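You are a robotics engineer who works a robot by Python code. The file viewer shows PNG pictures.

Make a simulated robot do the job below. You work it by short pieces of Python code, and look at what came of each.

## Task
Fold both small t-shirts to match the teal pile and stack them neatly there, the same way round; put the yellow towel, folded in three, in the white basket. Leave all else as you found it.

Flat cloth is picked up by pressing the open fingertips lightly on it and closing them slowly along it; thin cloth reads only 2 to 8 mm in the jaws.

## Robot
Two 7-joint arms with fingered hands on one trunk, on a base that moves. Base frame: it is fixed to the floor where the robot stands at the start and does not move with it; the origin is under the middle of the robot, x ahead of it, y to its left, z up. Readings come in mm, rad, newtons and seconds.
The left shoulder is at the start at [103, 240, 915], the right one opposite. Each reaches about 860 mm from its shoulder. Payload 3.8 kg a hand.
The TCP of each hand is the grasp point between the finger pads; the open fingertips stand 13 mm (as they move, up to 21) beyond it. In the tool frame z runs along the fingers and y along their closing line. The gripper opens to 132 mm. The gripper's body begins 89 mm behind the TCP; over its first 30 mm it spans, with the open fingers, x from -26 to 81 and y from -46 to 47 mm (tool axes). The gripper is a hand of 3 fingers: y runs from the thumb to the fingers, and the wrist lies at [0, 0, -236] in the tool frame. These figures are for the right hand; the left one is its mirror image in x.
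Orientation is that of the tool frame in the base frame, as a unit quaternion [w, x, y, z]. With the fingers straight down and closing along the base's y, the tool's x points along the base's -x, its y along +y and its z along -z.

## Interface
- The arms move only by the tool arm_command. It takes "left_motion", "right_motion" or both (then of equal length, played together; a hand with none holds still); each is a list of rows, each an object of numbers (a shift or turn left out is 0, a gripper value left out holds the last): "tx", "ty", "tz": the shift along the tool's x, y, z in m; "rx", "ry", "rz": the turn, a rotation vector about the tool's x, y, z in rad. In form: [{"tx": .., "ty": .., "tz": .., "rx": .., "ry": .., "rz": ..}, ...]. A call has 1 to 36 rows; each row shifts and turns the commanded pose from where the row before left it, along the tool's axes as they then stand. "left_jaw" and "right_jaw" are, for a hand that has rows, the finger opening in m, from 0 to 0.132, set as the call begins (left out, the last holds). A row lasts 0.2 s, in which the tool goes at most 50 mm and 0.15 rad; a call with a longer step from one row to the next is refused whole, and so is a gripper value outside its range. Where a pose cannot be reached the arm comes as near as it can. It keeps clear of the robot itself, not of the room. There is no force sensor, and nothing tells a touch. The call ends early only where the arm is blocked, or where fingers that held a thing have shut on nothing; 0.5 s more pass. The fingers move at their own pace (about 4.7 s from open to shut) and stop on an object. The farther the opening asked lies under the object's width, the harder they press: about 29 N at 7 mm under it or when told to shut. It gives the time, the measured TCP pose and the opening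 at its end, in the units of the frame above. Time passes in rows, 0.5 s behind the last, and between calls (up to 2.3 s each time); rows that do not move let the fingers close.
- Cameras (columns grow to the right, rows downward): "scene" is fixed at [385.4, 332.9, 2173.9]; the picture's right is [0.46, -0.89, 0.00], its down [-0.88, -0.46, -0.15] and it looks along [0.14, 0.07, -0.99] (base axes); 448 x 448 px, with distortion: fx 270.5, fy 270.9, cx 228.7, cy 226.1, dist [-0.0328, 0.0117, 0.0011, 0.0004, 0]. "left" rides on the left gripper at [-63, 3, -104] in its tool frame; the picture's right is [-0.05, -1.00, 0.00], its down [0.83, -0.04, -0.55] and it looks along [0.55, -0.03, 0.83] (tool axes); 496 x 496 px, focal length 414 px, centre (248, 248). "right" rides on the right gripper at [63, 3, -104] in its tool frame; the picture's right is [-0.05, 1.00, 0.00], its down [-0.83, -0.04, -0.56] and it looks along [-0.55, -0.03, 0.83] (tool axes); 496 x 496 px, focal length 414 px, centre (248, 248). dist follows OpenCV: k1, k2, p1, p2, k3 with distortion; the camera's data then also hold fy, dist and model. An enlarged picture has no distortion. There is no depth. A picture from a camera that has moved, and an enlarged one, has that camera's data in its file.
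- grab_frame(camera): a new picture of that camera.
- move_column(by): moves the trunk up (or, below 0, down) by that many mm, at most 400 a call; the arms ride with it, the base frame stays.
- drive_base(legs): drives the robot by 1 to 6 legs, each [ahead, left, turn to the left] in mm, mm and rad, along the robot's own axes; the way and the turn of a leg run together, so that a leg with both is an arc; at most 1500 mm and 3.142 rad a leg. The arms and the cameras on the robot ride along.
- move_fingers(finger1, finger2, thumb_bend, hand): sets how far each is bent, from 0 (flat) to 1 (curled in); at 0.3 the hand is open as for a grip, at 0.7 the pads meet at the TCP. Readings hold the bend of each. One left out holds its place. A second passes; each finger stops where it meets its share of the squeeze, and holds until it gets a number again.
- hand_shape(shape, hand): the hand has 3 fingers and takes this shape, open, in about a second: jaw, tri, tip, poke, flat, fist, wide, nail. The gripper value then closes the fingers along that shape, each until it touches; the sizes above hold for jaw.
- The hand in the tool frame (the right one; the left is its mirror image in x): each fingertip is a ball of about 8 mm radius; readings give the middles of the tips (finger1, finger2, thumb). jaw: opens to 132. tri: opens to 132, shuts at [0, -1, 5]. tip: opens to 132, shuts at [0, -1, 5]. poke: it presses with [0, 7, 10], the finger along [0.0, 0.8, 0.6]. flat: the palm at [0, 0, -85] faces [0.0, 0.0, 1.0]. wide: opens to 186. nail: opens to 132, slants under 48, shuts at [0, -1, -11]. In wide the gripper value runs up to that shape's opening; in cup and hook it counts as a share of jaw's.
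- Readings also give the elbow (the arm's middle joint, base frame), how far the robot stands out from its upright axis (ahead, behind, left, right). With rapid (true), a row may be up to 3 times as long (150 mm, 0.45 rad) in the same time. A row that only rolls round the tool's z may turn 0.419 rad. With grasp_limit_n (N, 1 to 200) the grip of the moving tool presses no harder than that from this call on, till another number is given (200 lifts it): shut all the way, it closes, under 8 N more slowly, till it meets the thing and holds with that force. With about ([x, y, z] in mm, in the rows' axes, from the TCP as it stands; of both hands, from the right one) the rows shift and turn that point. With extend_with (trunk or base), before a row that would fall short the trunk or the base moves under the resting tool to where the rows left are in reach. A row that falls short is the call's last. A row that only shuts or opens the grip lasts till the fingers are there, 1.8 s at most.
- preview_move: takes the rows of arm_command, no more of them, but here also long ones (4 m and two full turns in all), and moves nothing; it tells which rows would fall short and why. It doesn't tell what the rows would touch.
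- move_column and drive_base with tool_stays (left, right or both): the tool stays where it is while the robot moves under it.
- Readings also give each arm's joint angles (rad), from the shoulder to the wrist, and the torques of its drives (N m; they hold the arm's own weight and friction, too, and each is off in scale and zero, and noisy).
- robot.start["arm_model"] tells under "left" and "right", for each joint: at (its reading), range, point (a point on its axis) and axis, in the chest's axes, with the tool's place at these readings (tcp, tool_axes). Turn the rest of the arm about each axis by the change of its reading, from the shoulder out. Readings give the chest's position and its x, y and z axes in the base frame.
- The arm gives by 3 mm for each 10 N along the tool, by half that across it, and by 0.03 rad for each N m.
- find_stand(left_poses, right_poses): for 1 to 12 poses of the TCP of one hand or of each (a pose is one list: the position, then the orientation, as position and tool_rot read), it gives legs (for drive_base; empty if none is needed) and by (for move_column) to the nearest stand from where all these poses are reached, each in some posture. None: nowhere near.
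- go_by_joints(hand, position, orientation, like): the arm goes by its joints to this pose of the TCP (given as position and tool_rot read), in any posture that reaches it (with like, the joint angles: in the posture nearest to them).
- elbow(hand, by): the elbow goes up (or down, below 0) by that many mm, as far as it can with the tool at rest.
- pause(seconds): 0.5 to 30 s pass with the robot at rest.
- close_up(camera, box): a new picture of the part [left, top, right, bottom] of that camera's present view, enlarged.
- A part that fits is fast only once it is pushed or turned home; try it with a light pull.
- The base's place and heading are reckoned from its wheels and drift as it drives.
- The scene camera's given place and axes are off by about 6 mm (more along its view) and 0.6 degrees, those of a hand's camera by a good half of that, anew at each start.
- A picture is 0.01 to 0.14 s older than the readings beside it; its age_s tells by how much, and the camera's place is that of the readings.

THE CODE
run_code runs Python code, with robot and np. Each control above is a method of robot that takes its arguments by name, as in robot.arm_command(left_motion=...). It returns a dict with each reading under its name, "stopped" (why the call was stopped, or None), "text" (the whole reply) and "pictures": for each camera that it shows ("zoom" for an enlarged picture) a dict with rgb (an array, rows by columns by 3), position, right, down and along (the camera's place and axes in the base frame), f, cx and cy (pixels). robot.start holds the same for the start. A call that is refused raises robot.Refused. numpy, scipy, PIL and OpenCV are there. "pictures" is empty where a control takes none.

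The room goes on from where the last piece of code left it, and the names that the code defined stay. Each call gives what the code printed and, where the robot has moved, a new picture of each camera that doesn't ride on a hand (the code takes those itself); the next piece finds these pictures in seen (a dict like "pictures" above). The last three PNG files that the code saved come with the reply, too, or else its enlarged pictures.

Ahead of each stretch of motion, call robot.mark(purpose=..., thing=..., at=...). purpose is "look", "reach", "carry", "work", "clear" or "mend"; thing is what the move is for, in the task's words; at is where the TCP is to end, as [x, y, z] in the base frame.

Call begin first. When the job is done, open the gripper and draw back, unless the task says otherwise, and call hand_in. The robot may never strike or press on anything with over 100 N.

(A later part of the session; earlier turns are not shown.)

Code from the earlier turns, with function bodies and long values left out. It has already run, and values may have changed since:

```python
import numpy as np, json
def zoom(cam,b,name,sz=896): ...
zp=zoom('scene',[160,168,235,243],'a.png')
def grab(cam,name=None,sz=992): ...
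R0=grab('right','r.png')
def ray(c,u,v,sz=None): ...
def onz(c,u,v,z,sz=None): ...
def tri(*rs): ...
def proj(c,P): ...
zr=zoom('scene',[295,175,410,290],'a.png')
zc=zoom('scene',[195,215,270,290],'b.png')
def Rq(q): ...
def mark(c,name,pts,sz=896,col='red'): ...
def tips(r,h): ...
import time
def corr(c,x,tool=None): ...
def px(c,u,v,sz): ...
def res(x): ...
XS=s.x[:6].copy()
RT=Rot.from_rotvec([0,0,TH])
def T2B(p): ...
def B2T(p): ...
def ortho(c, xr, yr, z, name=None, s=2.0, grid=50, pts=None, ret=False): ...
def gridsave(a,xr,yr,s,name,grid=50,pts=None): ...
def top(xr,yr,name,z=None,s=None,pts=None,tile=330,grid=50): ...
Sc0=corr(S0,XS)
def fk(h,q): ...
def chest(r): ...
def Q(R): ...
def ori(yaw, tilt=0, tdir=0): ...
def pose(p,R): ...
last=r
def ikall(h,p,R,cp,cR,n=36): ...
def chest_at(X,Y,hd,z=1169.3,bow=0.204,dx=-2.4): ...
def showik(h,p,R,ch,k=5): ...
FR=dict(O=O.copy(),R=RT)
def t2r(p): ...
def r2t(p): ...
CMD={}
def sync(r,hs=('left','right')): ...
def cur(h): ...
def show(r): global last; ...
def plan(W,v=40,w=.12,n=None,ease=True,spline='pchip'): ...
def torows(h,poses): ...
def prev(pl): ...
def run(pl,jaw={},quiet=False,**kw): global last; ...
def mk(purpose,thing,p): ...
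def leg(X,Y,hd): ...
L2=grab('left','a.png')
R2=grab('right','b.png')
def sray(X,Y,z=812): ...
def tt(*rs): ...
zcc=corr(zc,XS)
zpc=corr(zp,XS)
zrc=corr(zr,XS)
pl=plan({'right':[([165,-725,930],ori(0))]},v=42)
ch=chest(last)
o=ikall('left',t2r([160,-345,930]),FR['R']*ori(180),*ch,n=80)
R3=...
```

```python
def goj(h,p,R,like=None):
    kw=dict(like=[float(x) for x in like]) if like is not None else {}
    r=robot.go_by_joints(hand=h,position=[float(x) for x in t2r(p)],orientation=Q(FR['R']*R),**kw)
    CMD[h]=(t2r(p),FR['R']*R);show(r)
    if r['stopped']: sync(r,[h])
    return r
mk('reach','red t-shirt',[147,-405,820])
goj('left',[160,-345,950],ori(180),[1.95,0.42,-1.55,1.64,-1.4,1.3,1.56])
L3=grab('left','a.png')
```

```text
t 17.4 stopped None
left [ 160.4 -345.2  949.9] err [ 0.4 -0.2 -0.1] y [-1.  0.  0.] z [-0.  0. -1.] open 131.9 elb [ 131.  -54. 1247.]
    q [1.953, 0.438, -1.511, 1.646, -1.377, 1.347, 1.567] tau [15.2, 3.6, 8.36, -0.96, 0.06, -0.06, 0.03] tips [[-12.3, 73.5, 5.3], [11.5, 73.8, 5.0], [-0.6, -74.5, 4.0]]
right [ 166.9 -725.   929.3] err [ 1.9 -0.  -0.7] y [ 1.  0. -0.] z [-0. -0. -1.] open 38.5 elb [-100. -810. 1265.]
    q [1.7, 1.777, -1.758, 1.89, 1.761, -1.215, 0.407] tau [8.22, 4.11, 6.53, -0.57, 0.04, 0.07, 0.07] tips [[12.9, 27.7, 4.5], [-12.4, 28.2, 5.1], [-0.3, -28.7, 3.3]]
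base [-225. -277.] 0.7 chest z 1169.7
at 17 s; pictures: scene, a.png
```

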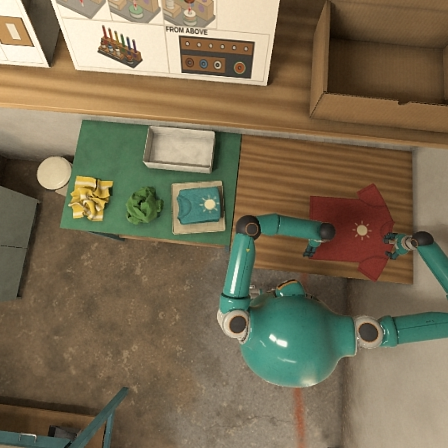

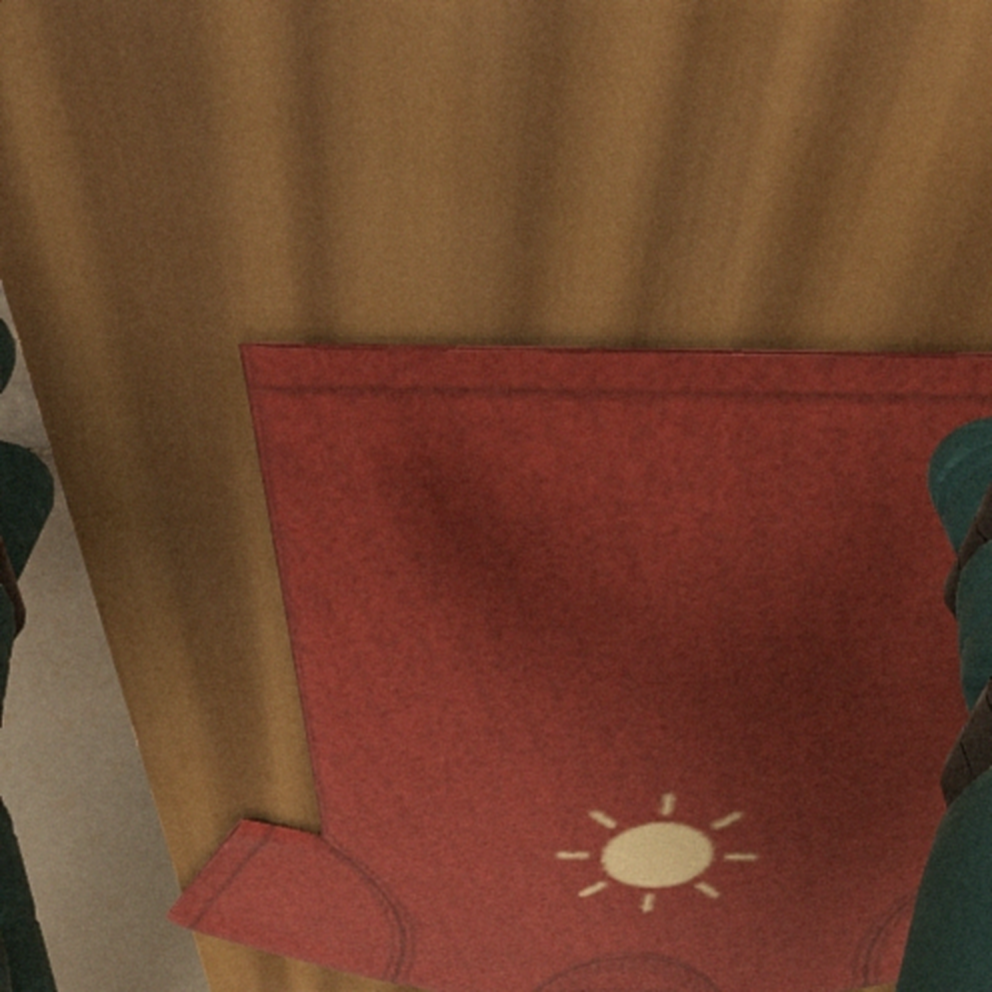

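```python
print('collar ray',tt(ray(L3,646,912,992),ray(R3,868,162,992)))
print('diag ray',tt(ray(L3,580,896,992),ray(R3,722,108,992)))
print('shoulder',tt(ray(L3,397,978,992),ray(R3,362,474,992)))
zs=corr(zoom('scene',[295,175,410,290],'c.png'),XS)
# matched points: scene close-up zr (start) vs hand pictures
M=[(L3,(241,344),(105,651)),(L3,(322,835),(500,680)),(L3,(241,821),(480,735)),(L3,(657,855),(518,431)),(L3,(397,978),(721,657)),
   (R3,(362,474),(721,657)),(R3,(868,162),(595,435)),(R3,(722,108),(573,489)),(R3,(640,561),(782,528)),(R2,(168,703),(116,166))]
for z in (812,806,800):
    print(z)
    for c,a,b in M:
        pa=B2T(onz(c,*a,z,992));pb=B2T(onz(zrc,*b,z,896));print('  ',pb[:2].round(),(pa-pb)[:2].round(1))
```

```text
collar ray (array([ 261.7, -713.5,  804.7]), [1.4, 1.4])
diag ray (array([ 223.4, -698.9,  805.1]), [0.6, 0.6])
shoulder (array([ 120.4, -806.9,  797. ]), [3.3, 3.3])
812
   [  69. -393.] [13.7  2.9]
   [  76. -650.] [15.8  8.1]
   [  39. -638.] [15.1  4.9]
   [ 242. -658.] [13.4  8.4]
   [ 105. -793.] [20.6 18.8]
   [ 105. -793.] [15.4 -5. ]
   [ 244. -709.] [16.2 -2.8]
   [ 206. -695.] [16.  -2.5]
   [ 194. -833.] [15.3 -4.3]
   [ 397. -383.] [11.9  1.6]
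806
   [  70. -394.] [11.4  1.9]
   [  76. -653.] [13.8  2. ]
   [  39. -641.] [12.2 -0.9]
   [ 243. -661.] [14.7  2.2]
   [ 106. -797.] [19.2 10.1]
   [ 106. -797.] [13.5 -5.3]
   [ 245. -712.] [17.5 -1.1]
   [ 207. -698.] [16.5 -0.4]
   [ 195. -836.] [15.4 -5.4]
   [ 399. -385.] [16.6 -0.4]
800
   [  70. -396.] [9.2 1. ]
   [  77. -656.] [11.7 -4. ]
   [  40. -643.] [ 9.4 -6.8]
   [ 244. -664.] [15.9 -4. ]
   [ 106. -800.] [17.9  1.4]
   [ 106. -800.] [11.6 -5.5]
   [ 246. -715.] [18.8  0.7]
   [ 208. -701.] [16.9  1.6]
   [ 196. -840.] [15.6 -6.5]
   [ 401. -386.] [21.2 -2.3]
at 17 s; pictures: c.png
```

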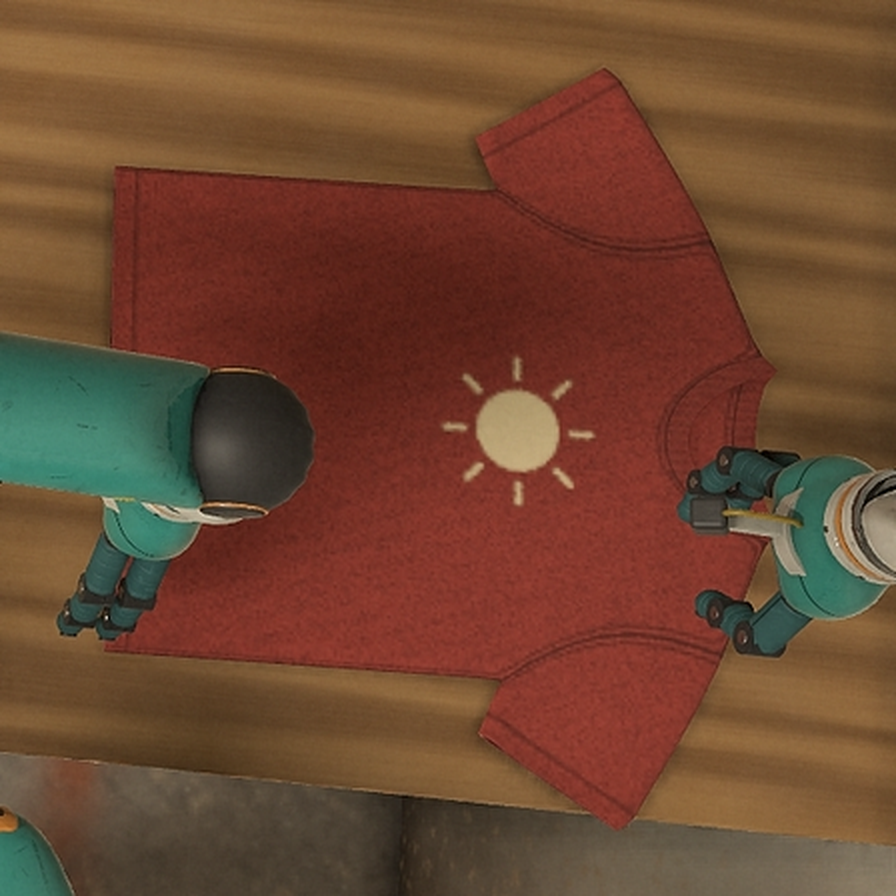

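```python
ZT=800.
FR['O']=FR['O']+RT.apply([14.5,-1,0])
def hc(c):
    d=dict(c);R=RT*FR['R'].inv()
    d['position']=T2B(r2t(c['position']))
    for k in('right','down','along'): d[k]=R.apply(c[k])
    return d
pl=plan({'left':[([150,-405,870],ori(182)),([150,-415,828],None)],'right':[([162,-785,865],ori(2)),([162,-796,828],None)]},n=14)
if prev(pl):
    run(pl,jaw={'left':50,'right':50})
    L4=grab('left','a.png');R4=grab('right','b.png')
```

```text
14 rows: every row is in reach
t 21.0 stopped None
left [ 150.8 -415.4  827.9] err [ 0.8 -0.4 -0.1] y [-1.   -0.03 -0.  ] z [ 0.  0. -1.] open 49.8 elb [ 106. -137. 1164.]
    q [1.808, 0.113, -1.634, 1.29, -1.506, 1.222, 1.553] tau [14.97, 3.09, 7.43, -0.39, 0.01, -0.02, -0.02] tips [[-11.9, 32.1, 6.4], [11.8, 33.0, 6.1], [-0.2, -35.0, 4.5]]
right [ 164.  -795.7  827.2] err [ 2.   0.3 -0.8] y [1.   0.04 0.  ] z [ 0.  0. -1.] open 48.6 elb [ -82. -805. 1235.]
    q [1.518, 1.649, -1.901, 1.597, 1.84, -0.929, 0.112] tau [8.7, 6.86, 5.64, -1.08, 0.01, 0.05, 0.08] tips [[11.7, 32.6, 4.5], [-11.9, 32.1, 4.8], [1.0, -33.9, 3.6]]
base [-240. -276.] 0.7 chest z 1169.2
at 21 s; pictures: scene, a.png, b.png
```

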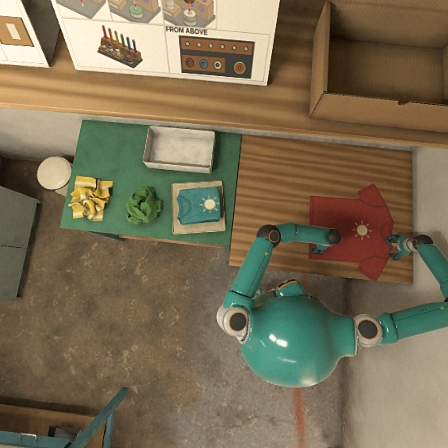

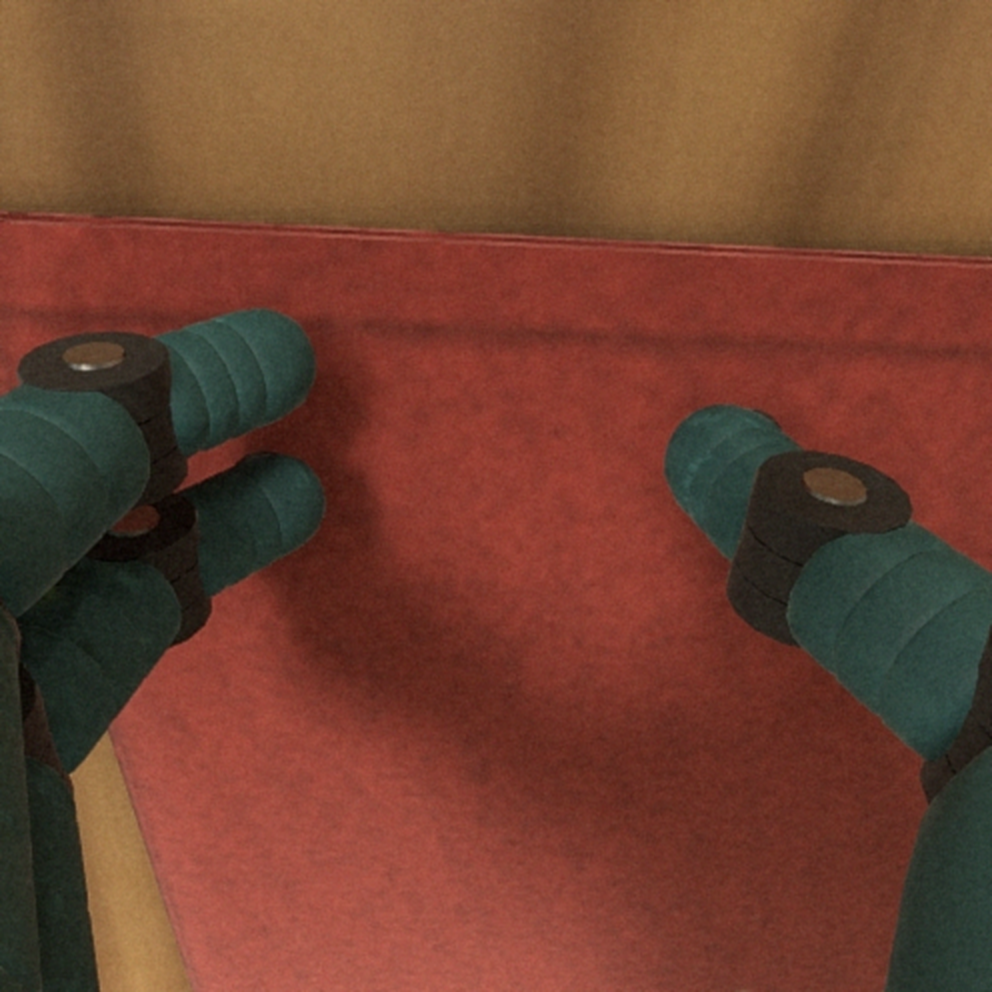

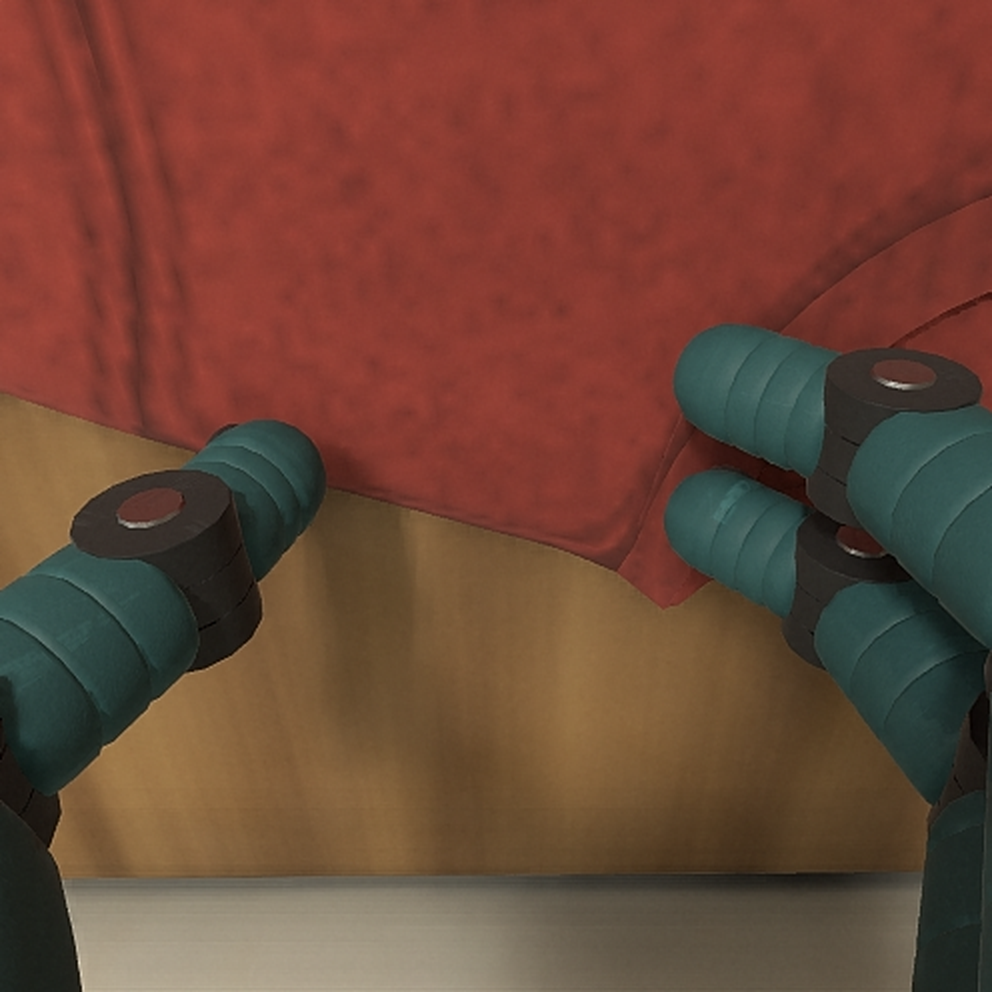

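```python
print('collar tip',tt(ray(hc(R3),640,561,992),ray(hc(R4),667,608,992)))
print('shoulder',tt(ray(hc(R3),362,474,992),ray(hc(R4),145,436,992)))
for z in(808,804,800):
    print(z,'hem',B2T(onz(hc(L4),500,236,z,992)).round(1),B2T(onz(hc(L3),480,349,z,992)).round(1),'side',B2T(onz(hc(L4),150,860,z,992)).round(1),B2T(onz(hc(L3),284,600,z,992)).round(1))
tp=lambda h:r2t(tips(last,h))
ortho(hc(L4),[60,240],[-520,-340],804,'a.png',s=4,grid=20,pts=tp('left'))
ortho(hc(R4),[80,260],[-880,-700],804,'b.png',s=4,grid=20,pts=tp('right'));
```

```text
collar tip (array([ 194. , -833.5,  815.4]), [0.2, 0.2])
shoulder (array([ 105.8, -797.8,  811.9]), [0.4, 0.4])
808 hem [ 149.3 -388.6  808. ] [ 143.1 -388.3  808. ] side [  74.4 -551.9  808. ] [  71.2 -496.7  808. ]
804 hem [ 149.4 -389.7  804. ] [ 143.1 -390.   804. ] side [  72.1 -558.3  804. ] [  70.  -500.2  804. ]
800 hem [ 149.5 -390.9  800. ] [ 143.1 -391.8  800. ] side [  69.8 -564.7  800. ] [  68.9 -503.7  800. ]
at 21 s; pictures: a.png, b.png
```

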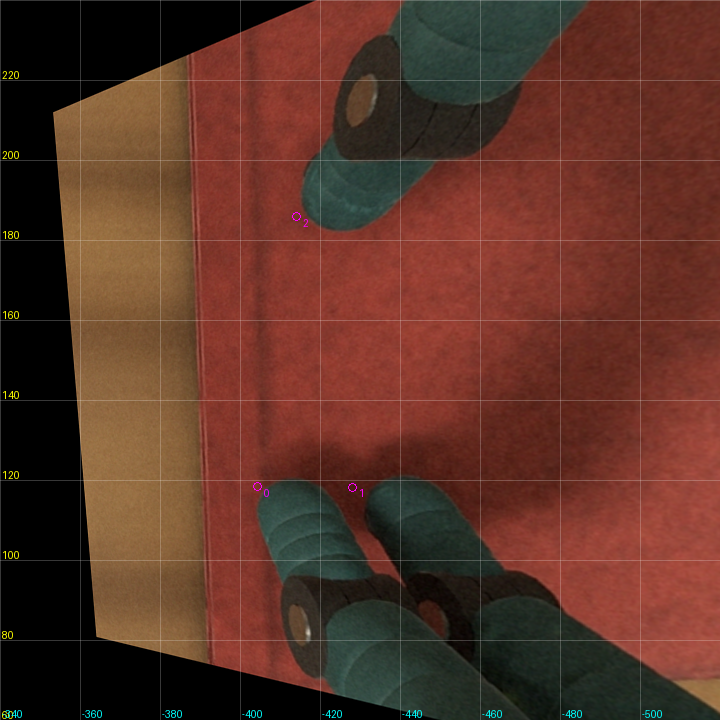

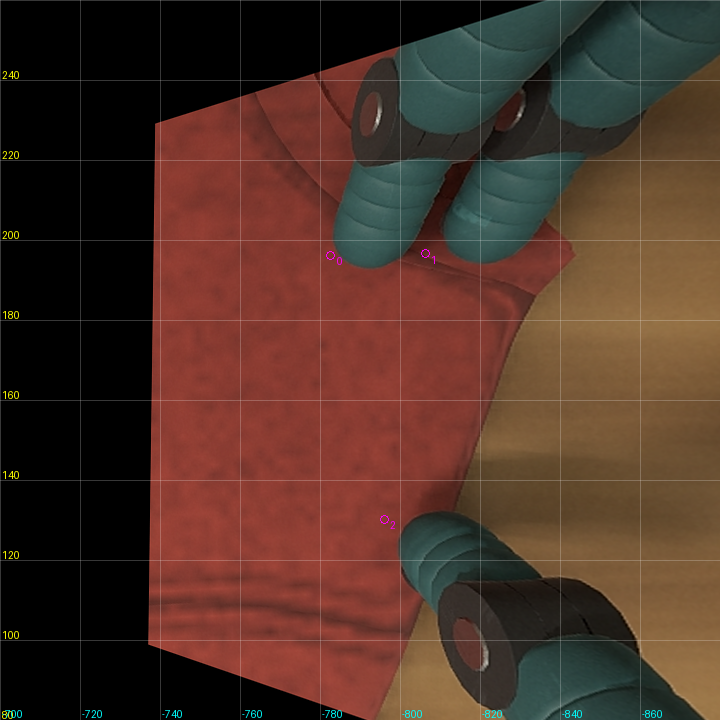

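```python
pl=plan({'left':[([150,-412,817],None)],'right':[([160,-792,818],None)]},n=3)
run(pl);
```

```text
t 22.3 stopped None
left [ 149.8 -412.1  817.2] err [-0.2 -0.1  0.2] y [-1.   -0.03 -0.  ] z [ 0. -0. -1.] open 49.8 elb [ 106. -135. 1158.]
    q [1.789, 0.112, -1.648, 1.29, -1.518, 1.206, 1.555] tau [14.06, 2.72, 6.57, -0.51, 0.03, 0.11, -0.07] tips [[-11.9, 32.1, 6.4], [11.8, 33.0, 6.1], [-0.2, -35.0, 4.5]]
right [ 162.3 -792.   818.3] err [ 2.3 -0.   0.3] y [1.   0.04 0.  ] z [ 0.  0. -1.] open 49.1 elb [ -79. -804. 1232.]
    q [1.503, 1.635, -1.904, 1.6, 1.827, -0.909, 0.133] tau [8.31, 5.59, 4.46, -0.84, 0.16, -0.14, 0.09] tips [[12.0, 33.6, 4.7], [-12.1, 33.1, 5.2], [1.0, -33.9, 3.6]]
base [-240. -276.] 0.7 chest z 1169.3
at 22 s; pictures: scene
```

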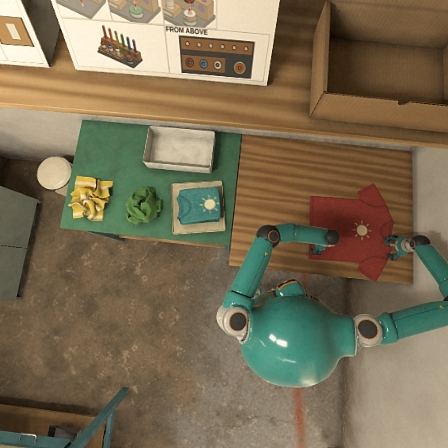

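```python
pl=plan({'left':[([150,-412,813.5],None)],'right':[([160,-792,814.5],None)]},n=2)
run(pl);L5=grab('left','a.png');R5=grab('right','b.png')
```

```text
t 23.2 stopped None
left [ 149.6 -411.9  816.2] err [-0.4  0.1  2.7] y [-1.   -0.03 -0.  ] z [ 0. -0. -1.] open 50.3 elb [ 105. -136. 1157.]
    q [1.785, 0.11, -1.649, 1.286, -1.52, 1.203, 1.552] tau [11.46, 1.98, 4.69, -0.47, 0.08, 0.07, -0.11] tips [[-12.2, 33.6, 5.3], [11.8, 32.0, 5.2], [0.1, -34.4, 4.2]]
right [ 162.8 -792.2  817.7] err [ 2.8 -0.2  3.2] y [1.   0.04 0.01] z [ 0.01 -0.   -1.  ] open 49.6 elb [ -77. -805. 1231.]
    q [1.497, 1.634, -1.902, 1.599, 1.827, -0.902, 0.133] tau [6.58, 4.75, 3.27, 0.26, 0.07, 0.06, 0.13] tips [[12.0, 33.6, 4.7], [-12.0, 31.6, 5.2], [1.0, -33.9, 3.6]]
base [-240. -276.] 0.7 chest z 1169.5
at 23 s; pictures: scene, a.png, b.png
```

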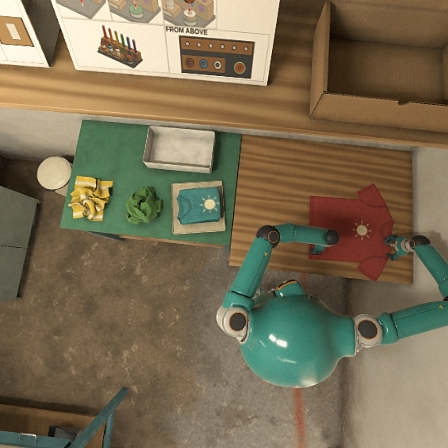

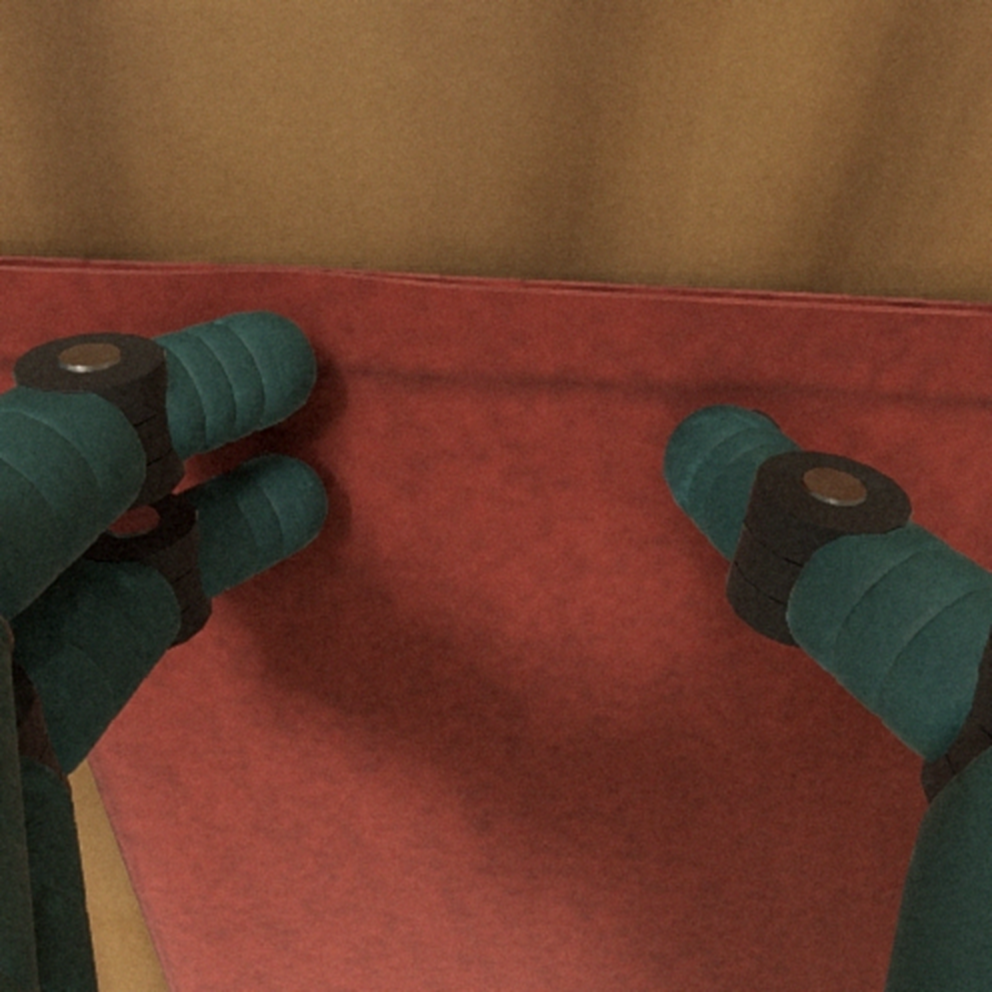

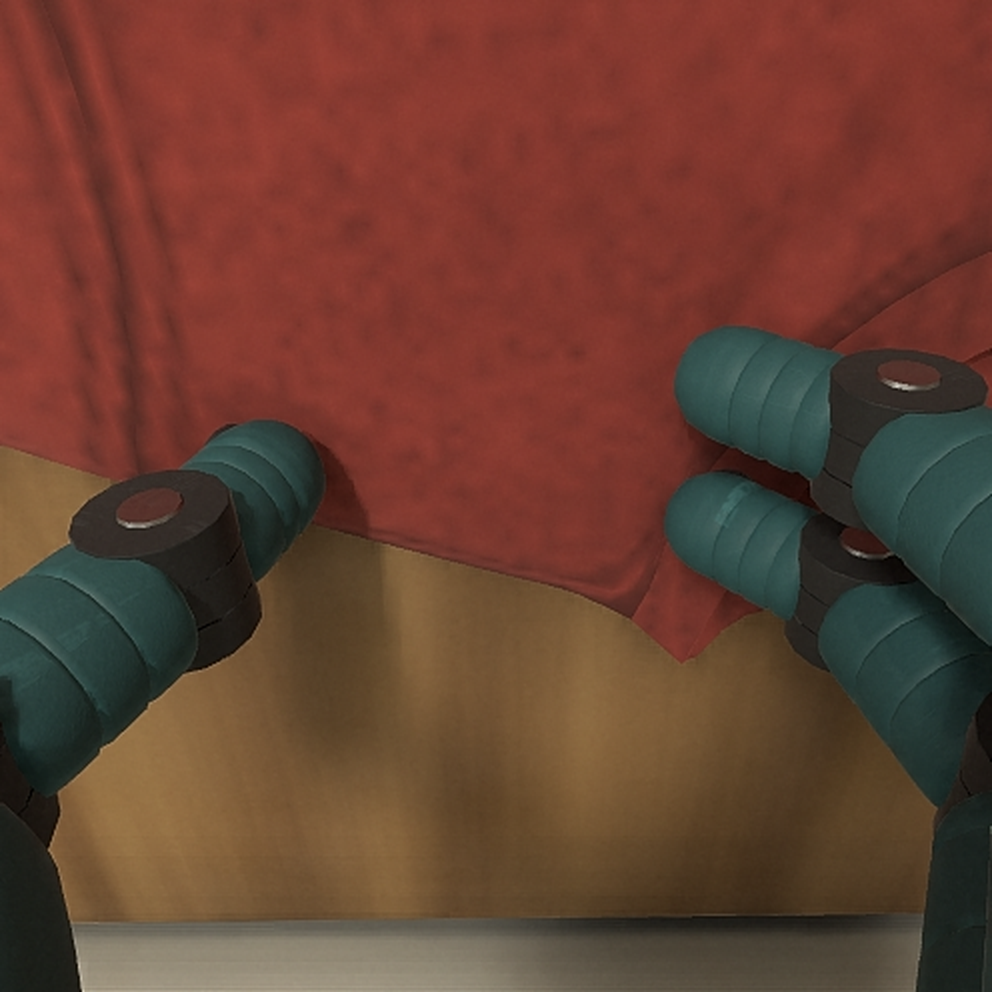

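```python
def hold(hs,n): return {h:[cur(h)]*n for h in hs}
mk('work','red t-shirt',[150,-412,816])
run(hold(['left','right'],10),jaw={'left':0,'right':0});L6=grab('left','a.png');R6=grab('right','b.png')
```

```text
t 28.1 stopped None
left [ 149.6 -412.   815.7] err [-0.4 -0.   2.2] y [-1.   -0.03 -0.01] z [ 0.01  0.   -1.  ] open 0.4 elb [ 105. -136. 1157.]
    q [1.787, 0.11, -1.649, 1.288, -1.522, 1.203, 1.555] tau [12.79, 2.42, 5.07, -0.64, -0.08, 0.09, -0.02] tips [[-12.2, 3.4, 3.6], [11.9, 3.4, 4.1], [0.8, -10.1, 3.0]]
right [ 162.7 -790.9  817.6] err [2.7 1.1 3.1] y [1.   0.04 0.  ] z [ 0.  0. -1.] open 0.0 elb [ -77. -804. 1231.]
    q [1.499, 1.632, -1.902, 1.599, 1.827, -0.906, 0.134] tau [6.13, 5.45, 2.9, -0.56, -0.1, -0.12, 0.04] tips [[12.0, 9.7, 5.0], [-12.0, 9.0, 4.5], [0.8, -4.8, 4.2]]
base [-240. -276.] 0.7 chest z 1169.4
at 28 s; pictures: scene, a.png, b.png
```

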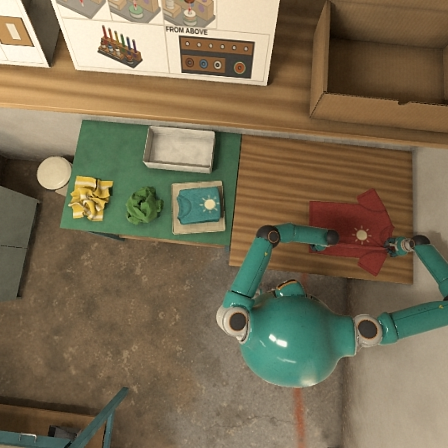

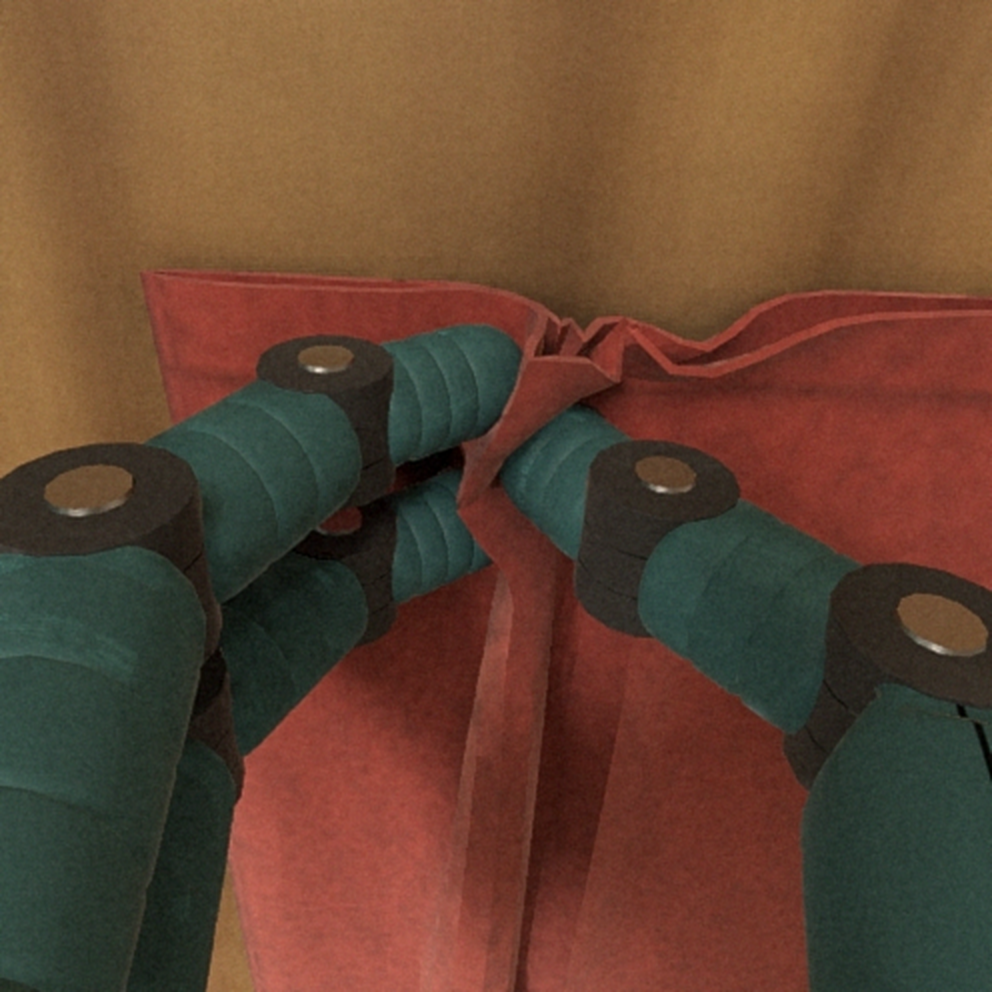

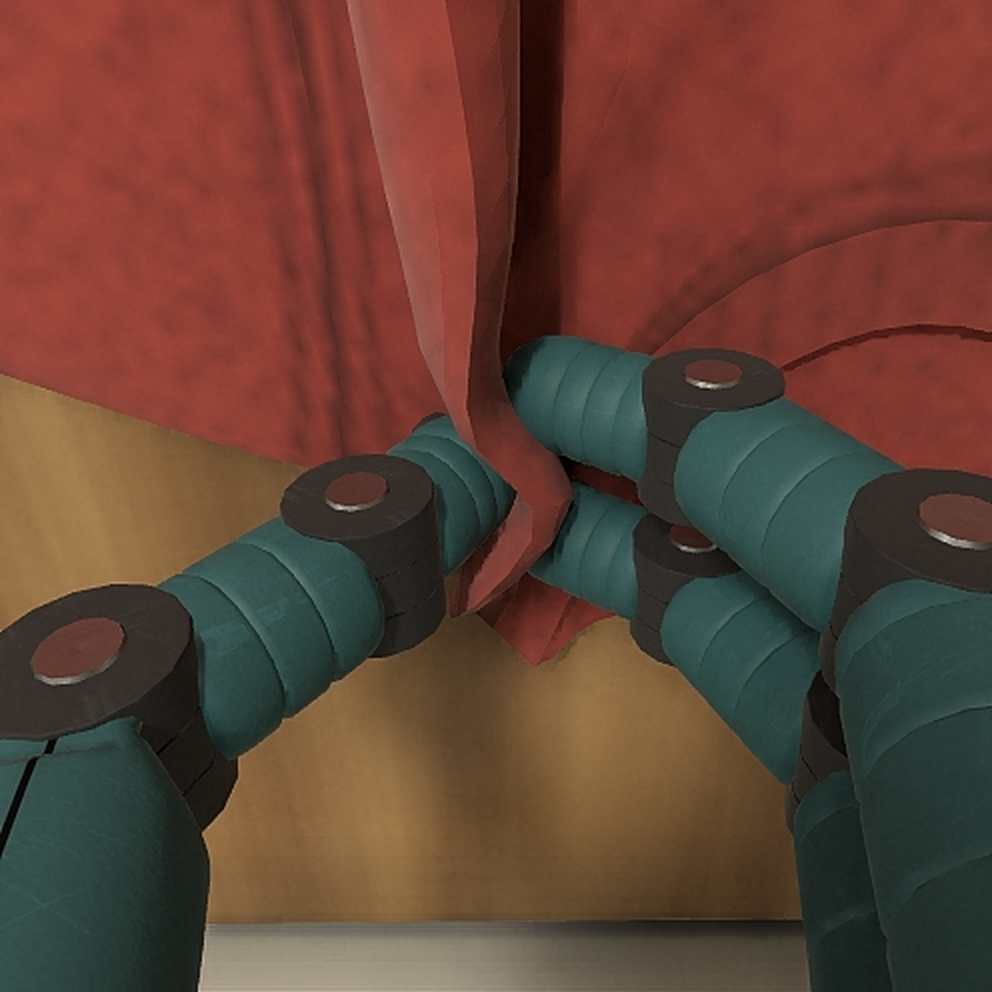

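```python
t0=time.time()
mk('work','red t-shirt',[90,-200,1170])
pl=plan({'left':[([150,-408,890],None)],'right':[([160,-790,891],None)]},v=20)
run(pl);L7=grab('left','a.png');R7=grab('right','b.png');print(time.time()-t0)
```

```text
t 30.4 stopped None
left [ 150.6 -408.2  890.2] err [ 0.6 -0.2  0.2] y [-1.   -0.03  0.  ] z [-0. -0. -1.] open 0.3 elb [ 112. -121. 1202.]
    q [1.895, 0.197, -1.557, 1.382, -1.436, 1.299, 1.567] tau [14.28, 3.03, 7.5, -1.2, 0.0, 0.11, -0.02] tips [[-12.2, 3.4, 3.6], [11.9, 3.4, 4.1], [0.2, -9.0, 2.6]]
right [ 161.5 -790.3  890.1] err [ 1.5 -0.3 -0.9] y [ 1.    0.04 -0.  ] z [-0. -0. -1.] open 0.0 elb [-108. -809. 1254.]
    q [1.604, 1.749, -1.813, 1.674, 1.82, -1.107, 0.14] tau [7.86, 5.62, 6.28, -1.37, -0.15, 0.14, 0.02] tips [[12.0, 9.7, 5.0], [-11.4, 7.7, 4.9], [-0.2, -5.6, 3.2]]
base [-240. -276.] 0.7 chest z 1169.3
113.39635825157166
at 30 s; pictures: scene, a.png, b.png
```

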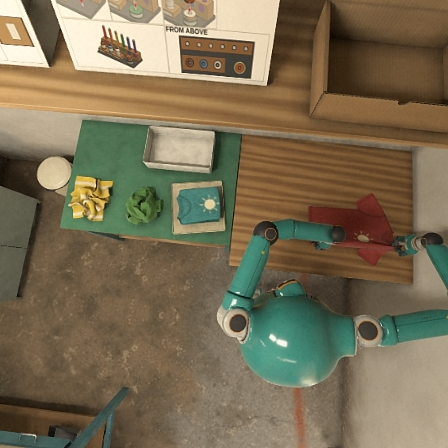

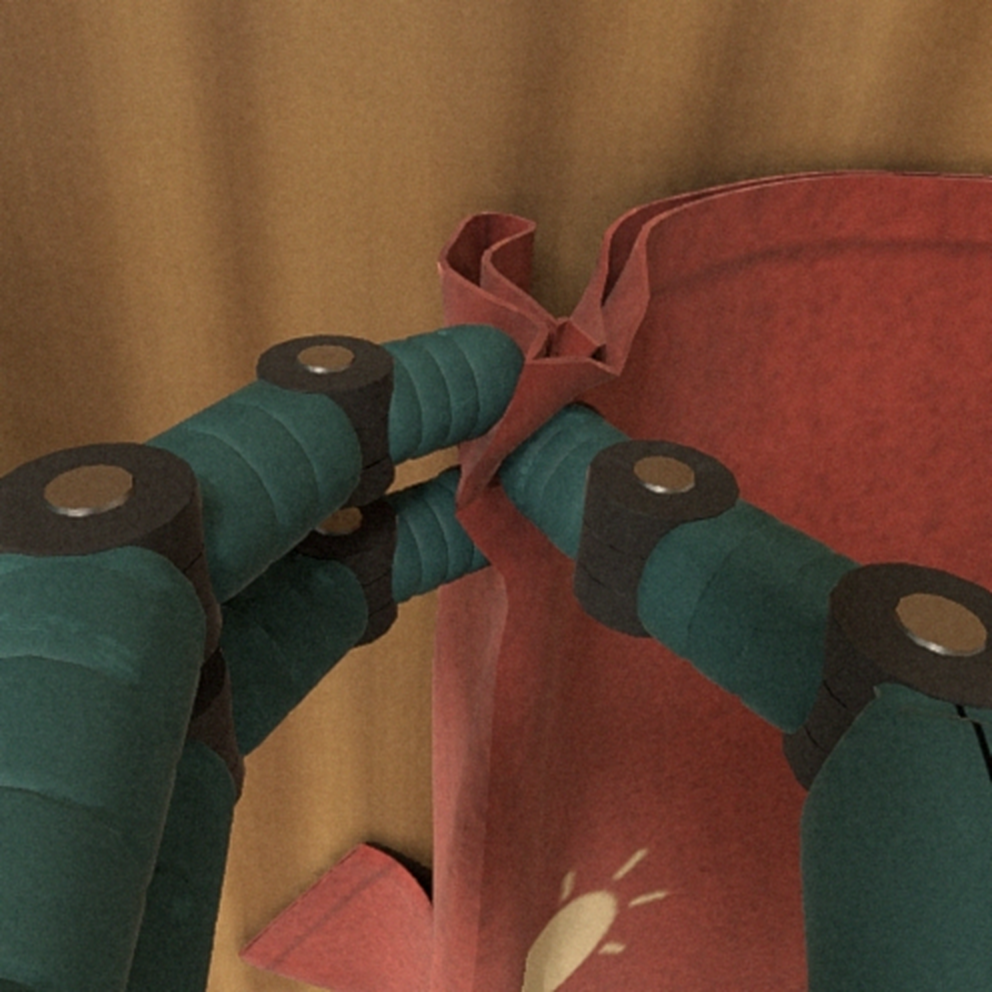

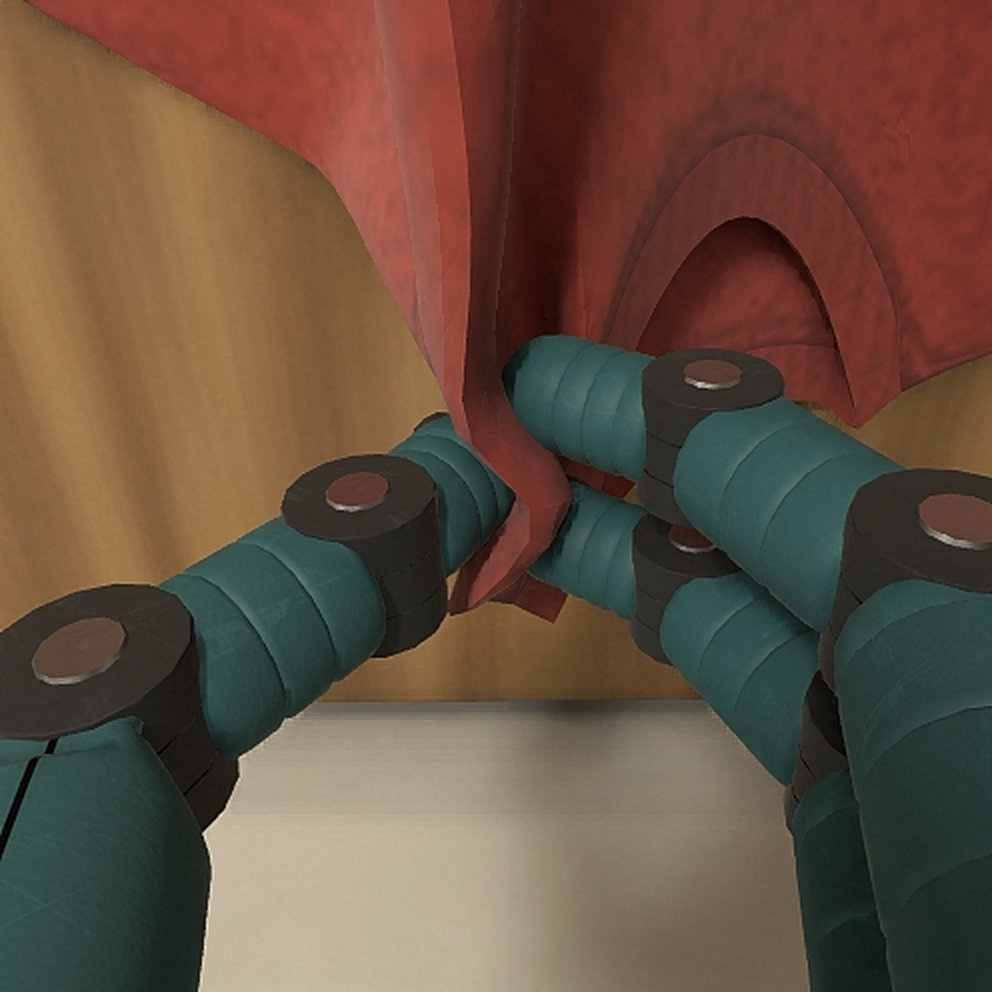

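```python
def two(x,y,z,Rl,Rr,d=382): return ([x,y+d/2,z],Rl),([x,y-d/2,z],Rr)
def W2(*ws): return {'left':[w[0] for w in ws],'right':[w[1] for w in ws]}
up=W2(two(145,-560,1010,ori(181),ori(1)),two(90,-430,1135,ori(180,10),ori(0,10)),two(35,-335,1155,ori(180,12),ori(0,12)))
down=W2(two(85,-335,1120,ori(180,10),ori(0,10)),two(230,-335,965,ori(180,3),ori(0,3)),two(368,-335,826,ori(180,0),ori(0,0)))
prev(plan({h:up[h]+down[h] for h in up},v=40))
```

```text
25 rows: every row is in reach
at 30 s; pictures: scene
```

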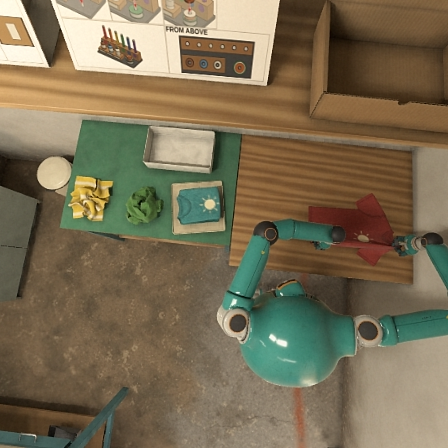

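```python
t0=time.time()
run(plan(up,v=38));L8=grab('left','a.png');R8=grab('right','b.png');zoom('scene',[230,170,380,320],'c.png');print(time.time()-t0)
```

```text
t 33.7 stopped None
left [  34.6 -144.1 1155.2] err [-0.4 -0.1  0.2] y [-0.98  0.01 -0.2 ] z [ 0.2   0.   -0.98] open 0.3 elb [  -5.  154. 1364.]
    q [2.241, 1.225, -1.15, 2.361, -1.004, 1.6, 1.665] tau [8.76, 0.0, 4.69, -5.27, -0.12, 0.21, 0.0] tips [[-12.2, 3.4, 3.6], [11.9, 3.4, 4.1], [0.2, -9.0, 2.6]]
right [  36.5 -526.4 1154.2] err [ 1.5 -0.4 -0.8] y [ 0.98 -0.    0.21] z [ 0.21 -0.   -0.98] open 0.0 elb [-130. -793. 1320.]
    q [2.323, 1.778, -1.347, 2.447, 2.161, -1.651, 1.206] tau [5.0, -2.16, 4.14, -3.65, -0.18, -0.04, 0.02] tips [[12.0, 9.7, 5.0], [-11.4, 7.7, 4.9], [-0.2, -5.6, 3.2]]
base [-240. -276.] 0.7 chest z 1169.3
197.66524815559387
at 35 s; pictures: scene, a.png, b.png, c.png
```

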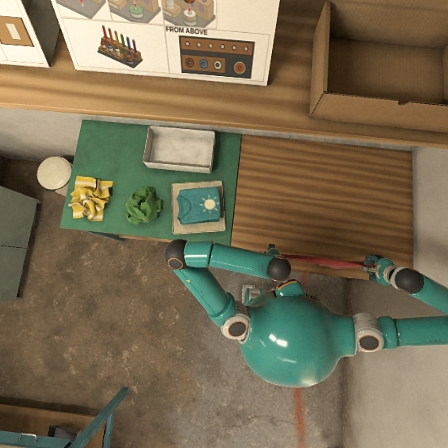

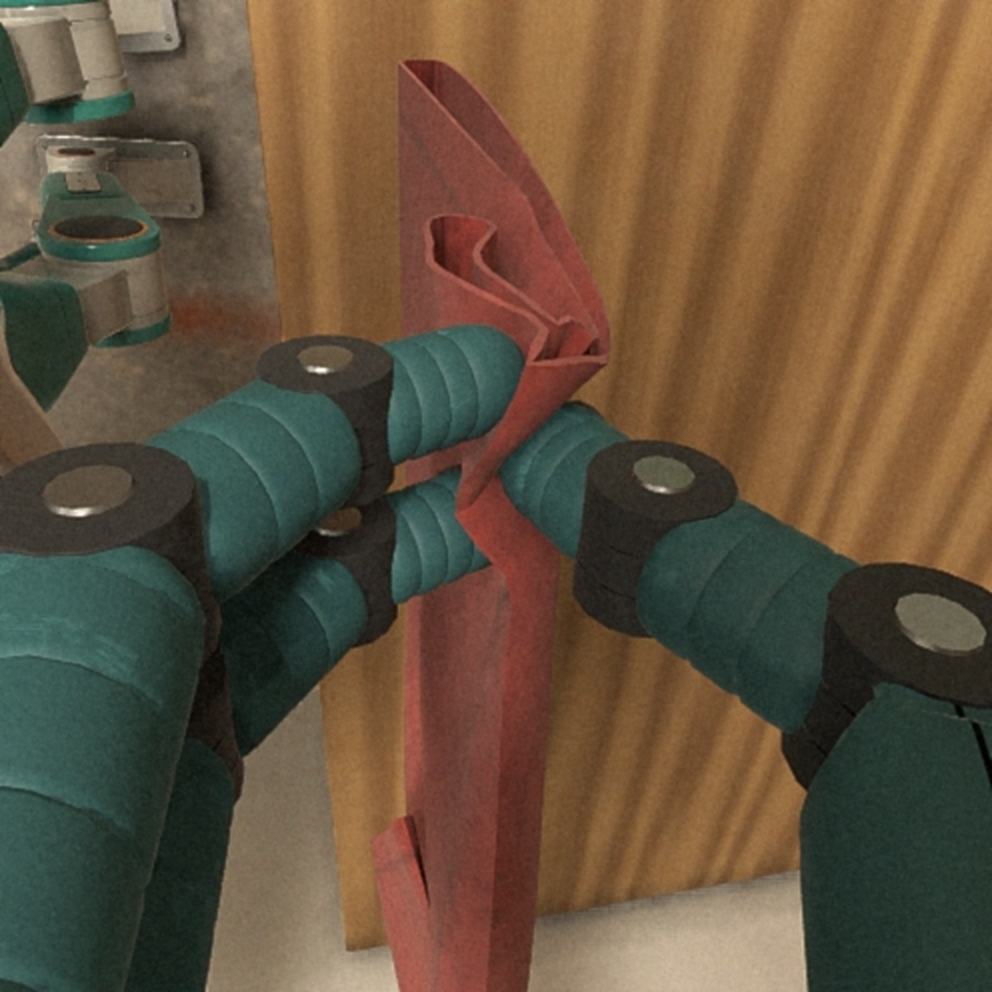

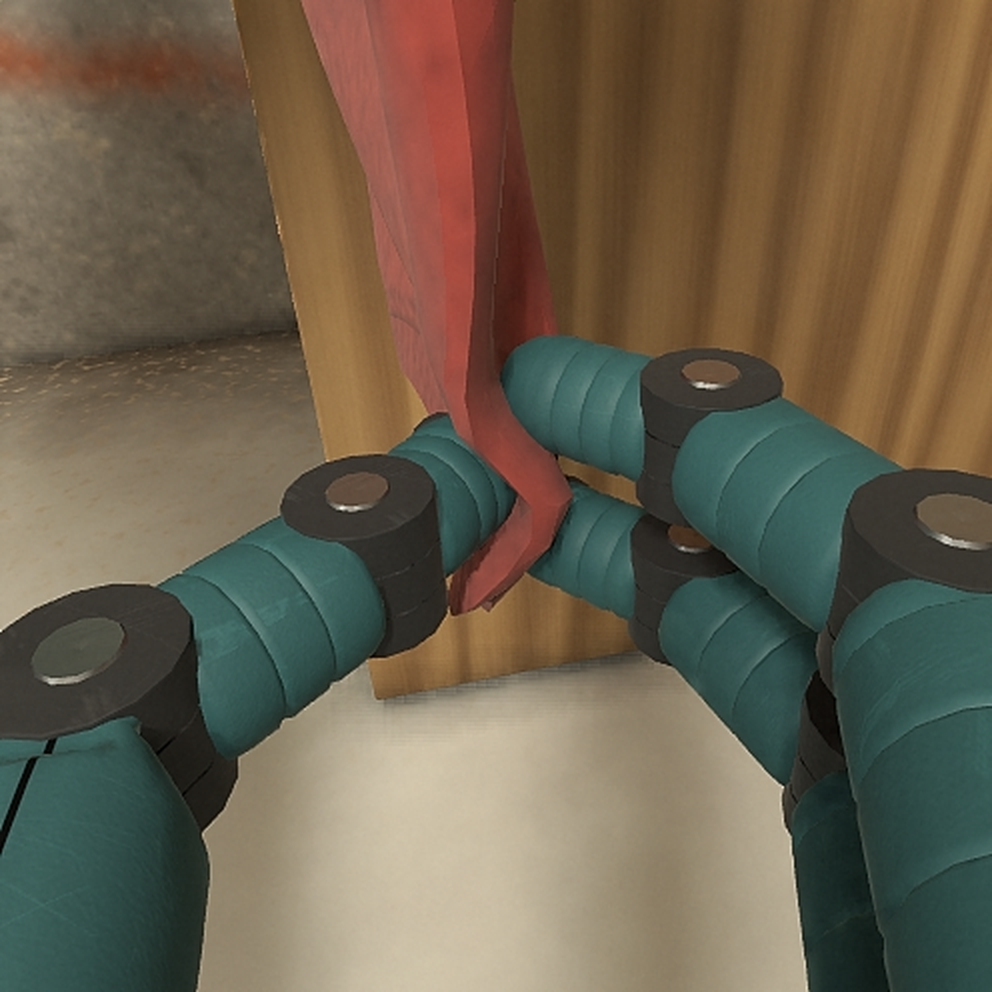

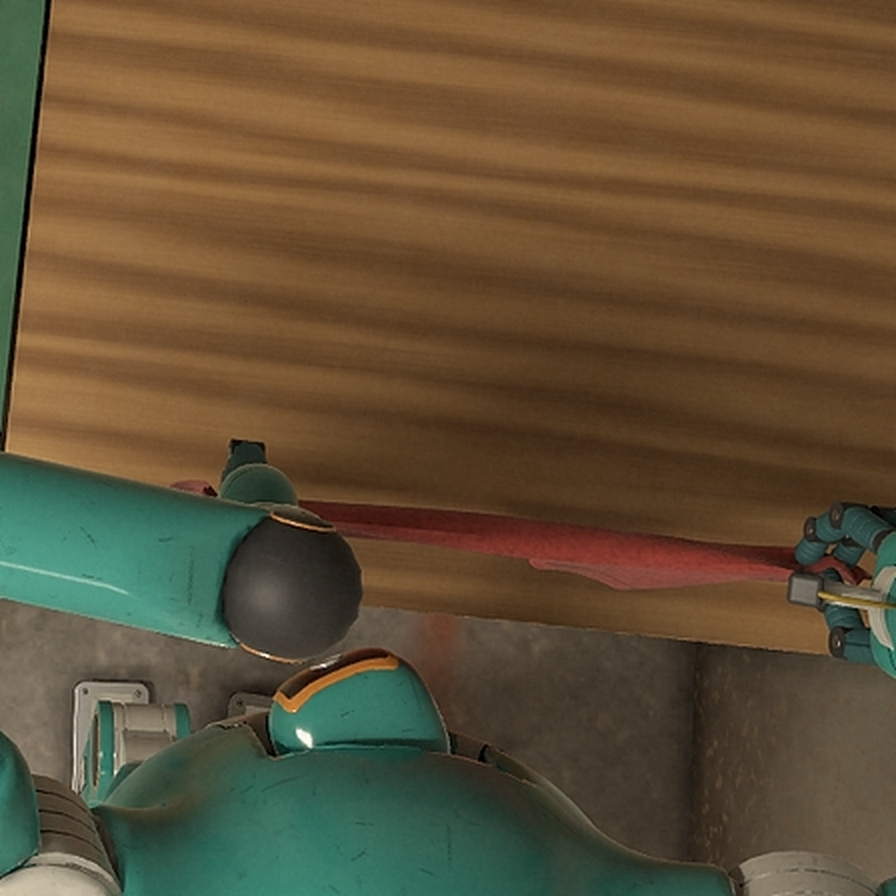

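```python
t0=time.time()
down=W2(two(65,-335,1130,ori(180,11),ori(0,11)),two(220,-335,978,ori(180,4),ori(0,4)),two(345,-335,850,ori(180,0),ori(0,0)),two(370,-335,828,ori(180,0),ori(0,0)))
mk('work','red t-shirt',[370,-144,828])
pl=plan(down,v=30)
if prev(pl):
    run(pl);L9=grab('left','a.png');R9=grab('right','b.png');top([-60,480],[-660,-60],'c.png');print(time.time()-t0)
```

```text
18 rows: every row is in reach
t 39.1 stopped None
left [ 369.  -144.4  828.1] err [-1.  -0.4  0.1] y [-1. -0. -0.] z [ 0. -0. -1.] open 0.3 elb [ 118.    4. 1137.]
    q [1.602, 0.51, -1.487, 0.833, -1.487, 1.312, 0.634] tau [18.57, 3.95, 5.34, -0.52, -0.21, -0.07, 0.03] tips [[-12.2, 3.4, 3.6], [11.9, 3.4, 4.1], [0.2, -9.0, 2.6]]
right [ 371.2 -525.7  827.1] err [ 1.2  0.3 -0.9] y [1. 0. 0.] z [ 0.  0. -1.] open 0.0 elb [ 105. -626. 1158.]
    q [1.583, 0.799, -1.623, 0.953, 1.791, -1.222, 0.457] tau [17.66, 6.6, 4.75, -1.05, -0.21, 0.0, 0.09] tips [[12.0, 9.7, 5.0], [-11.4, 7.7, 4.9], [-0.2, -5.6, 3.2]]
base [-240. -276.] 0.7 chest z 1169.0
192.83317804336548
at 39 s; pictures: scene, a.png, b.png, c.png
```

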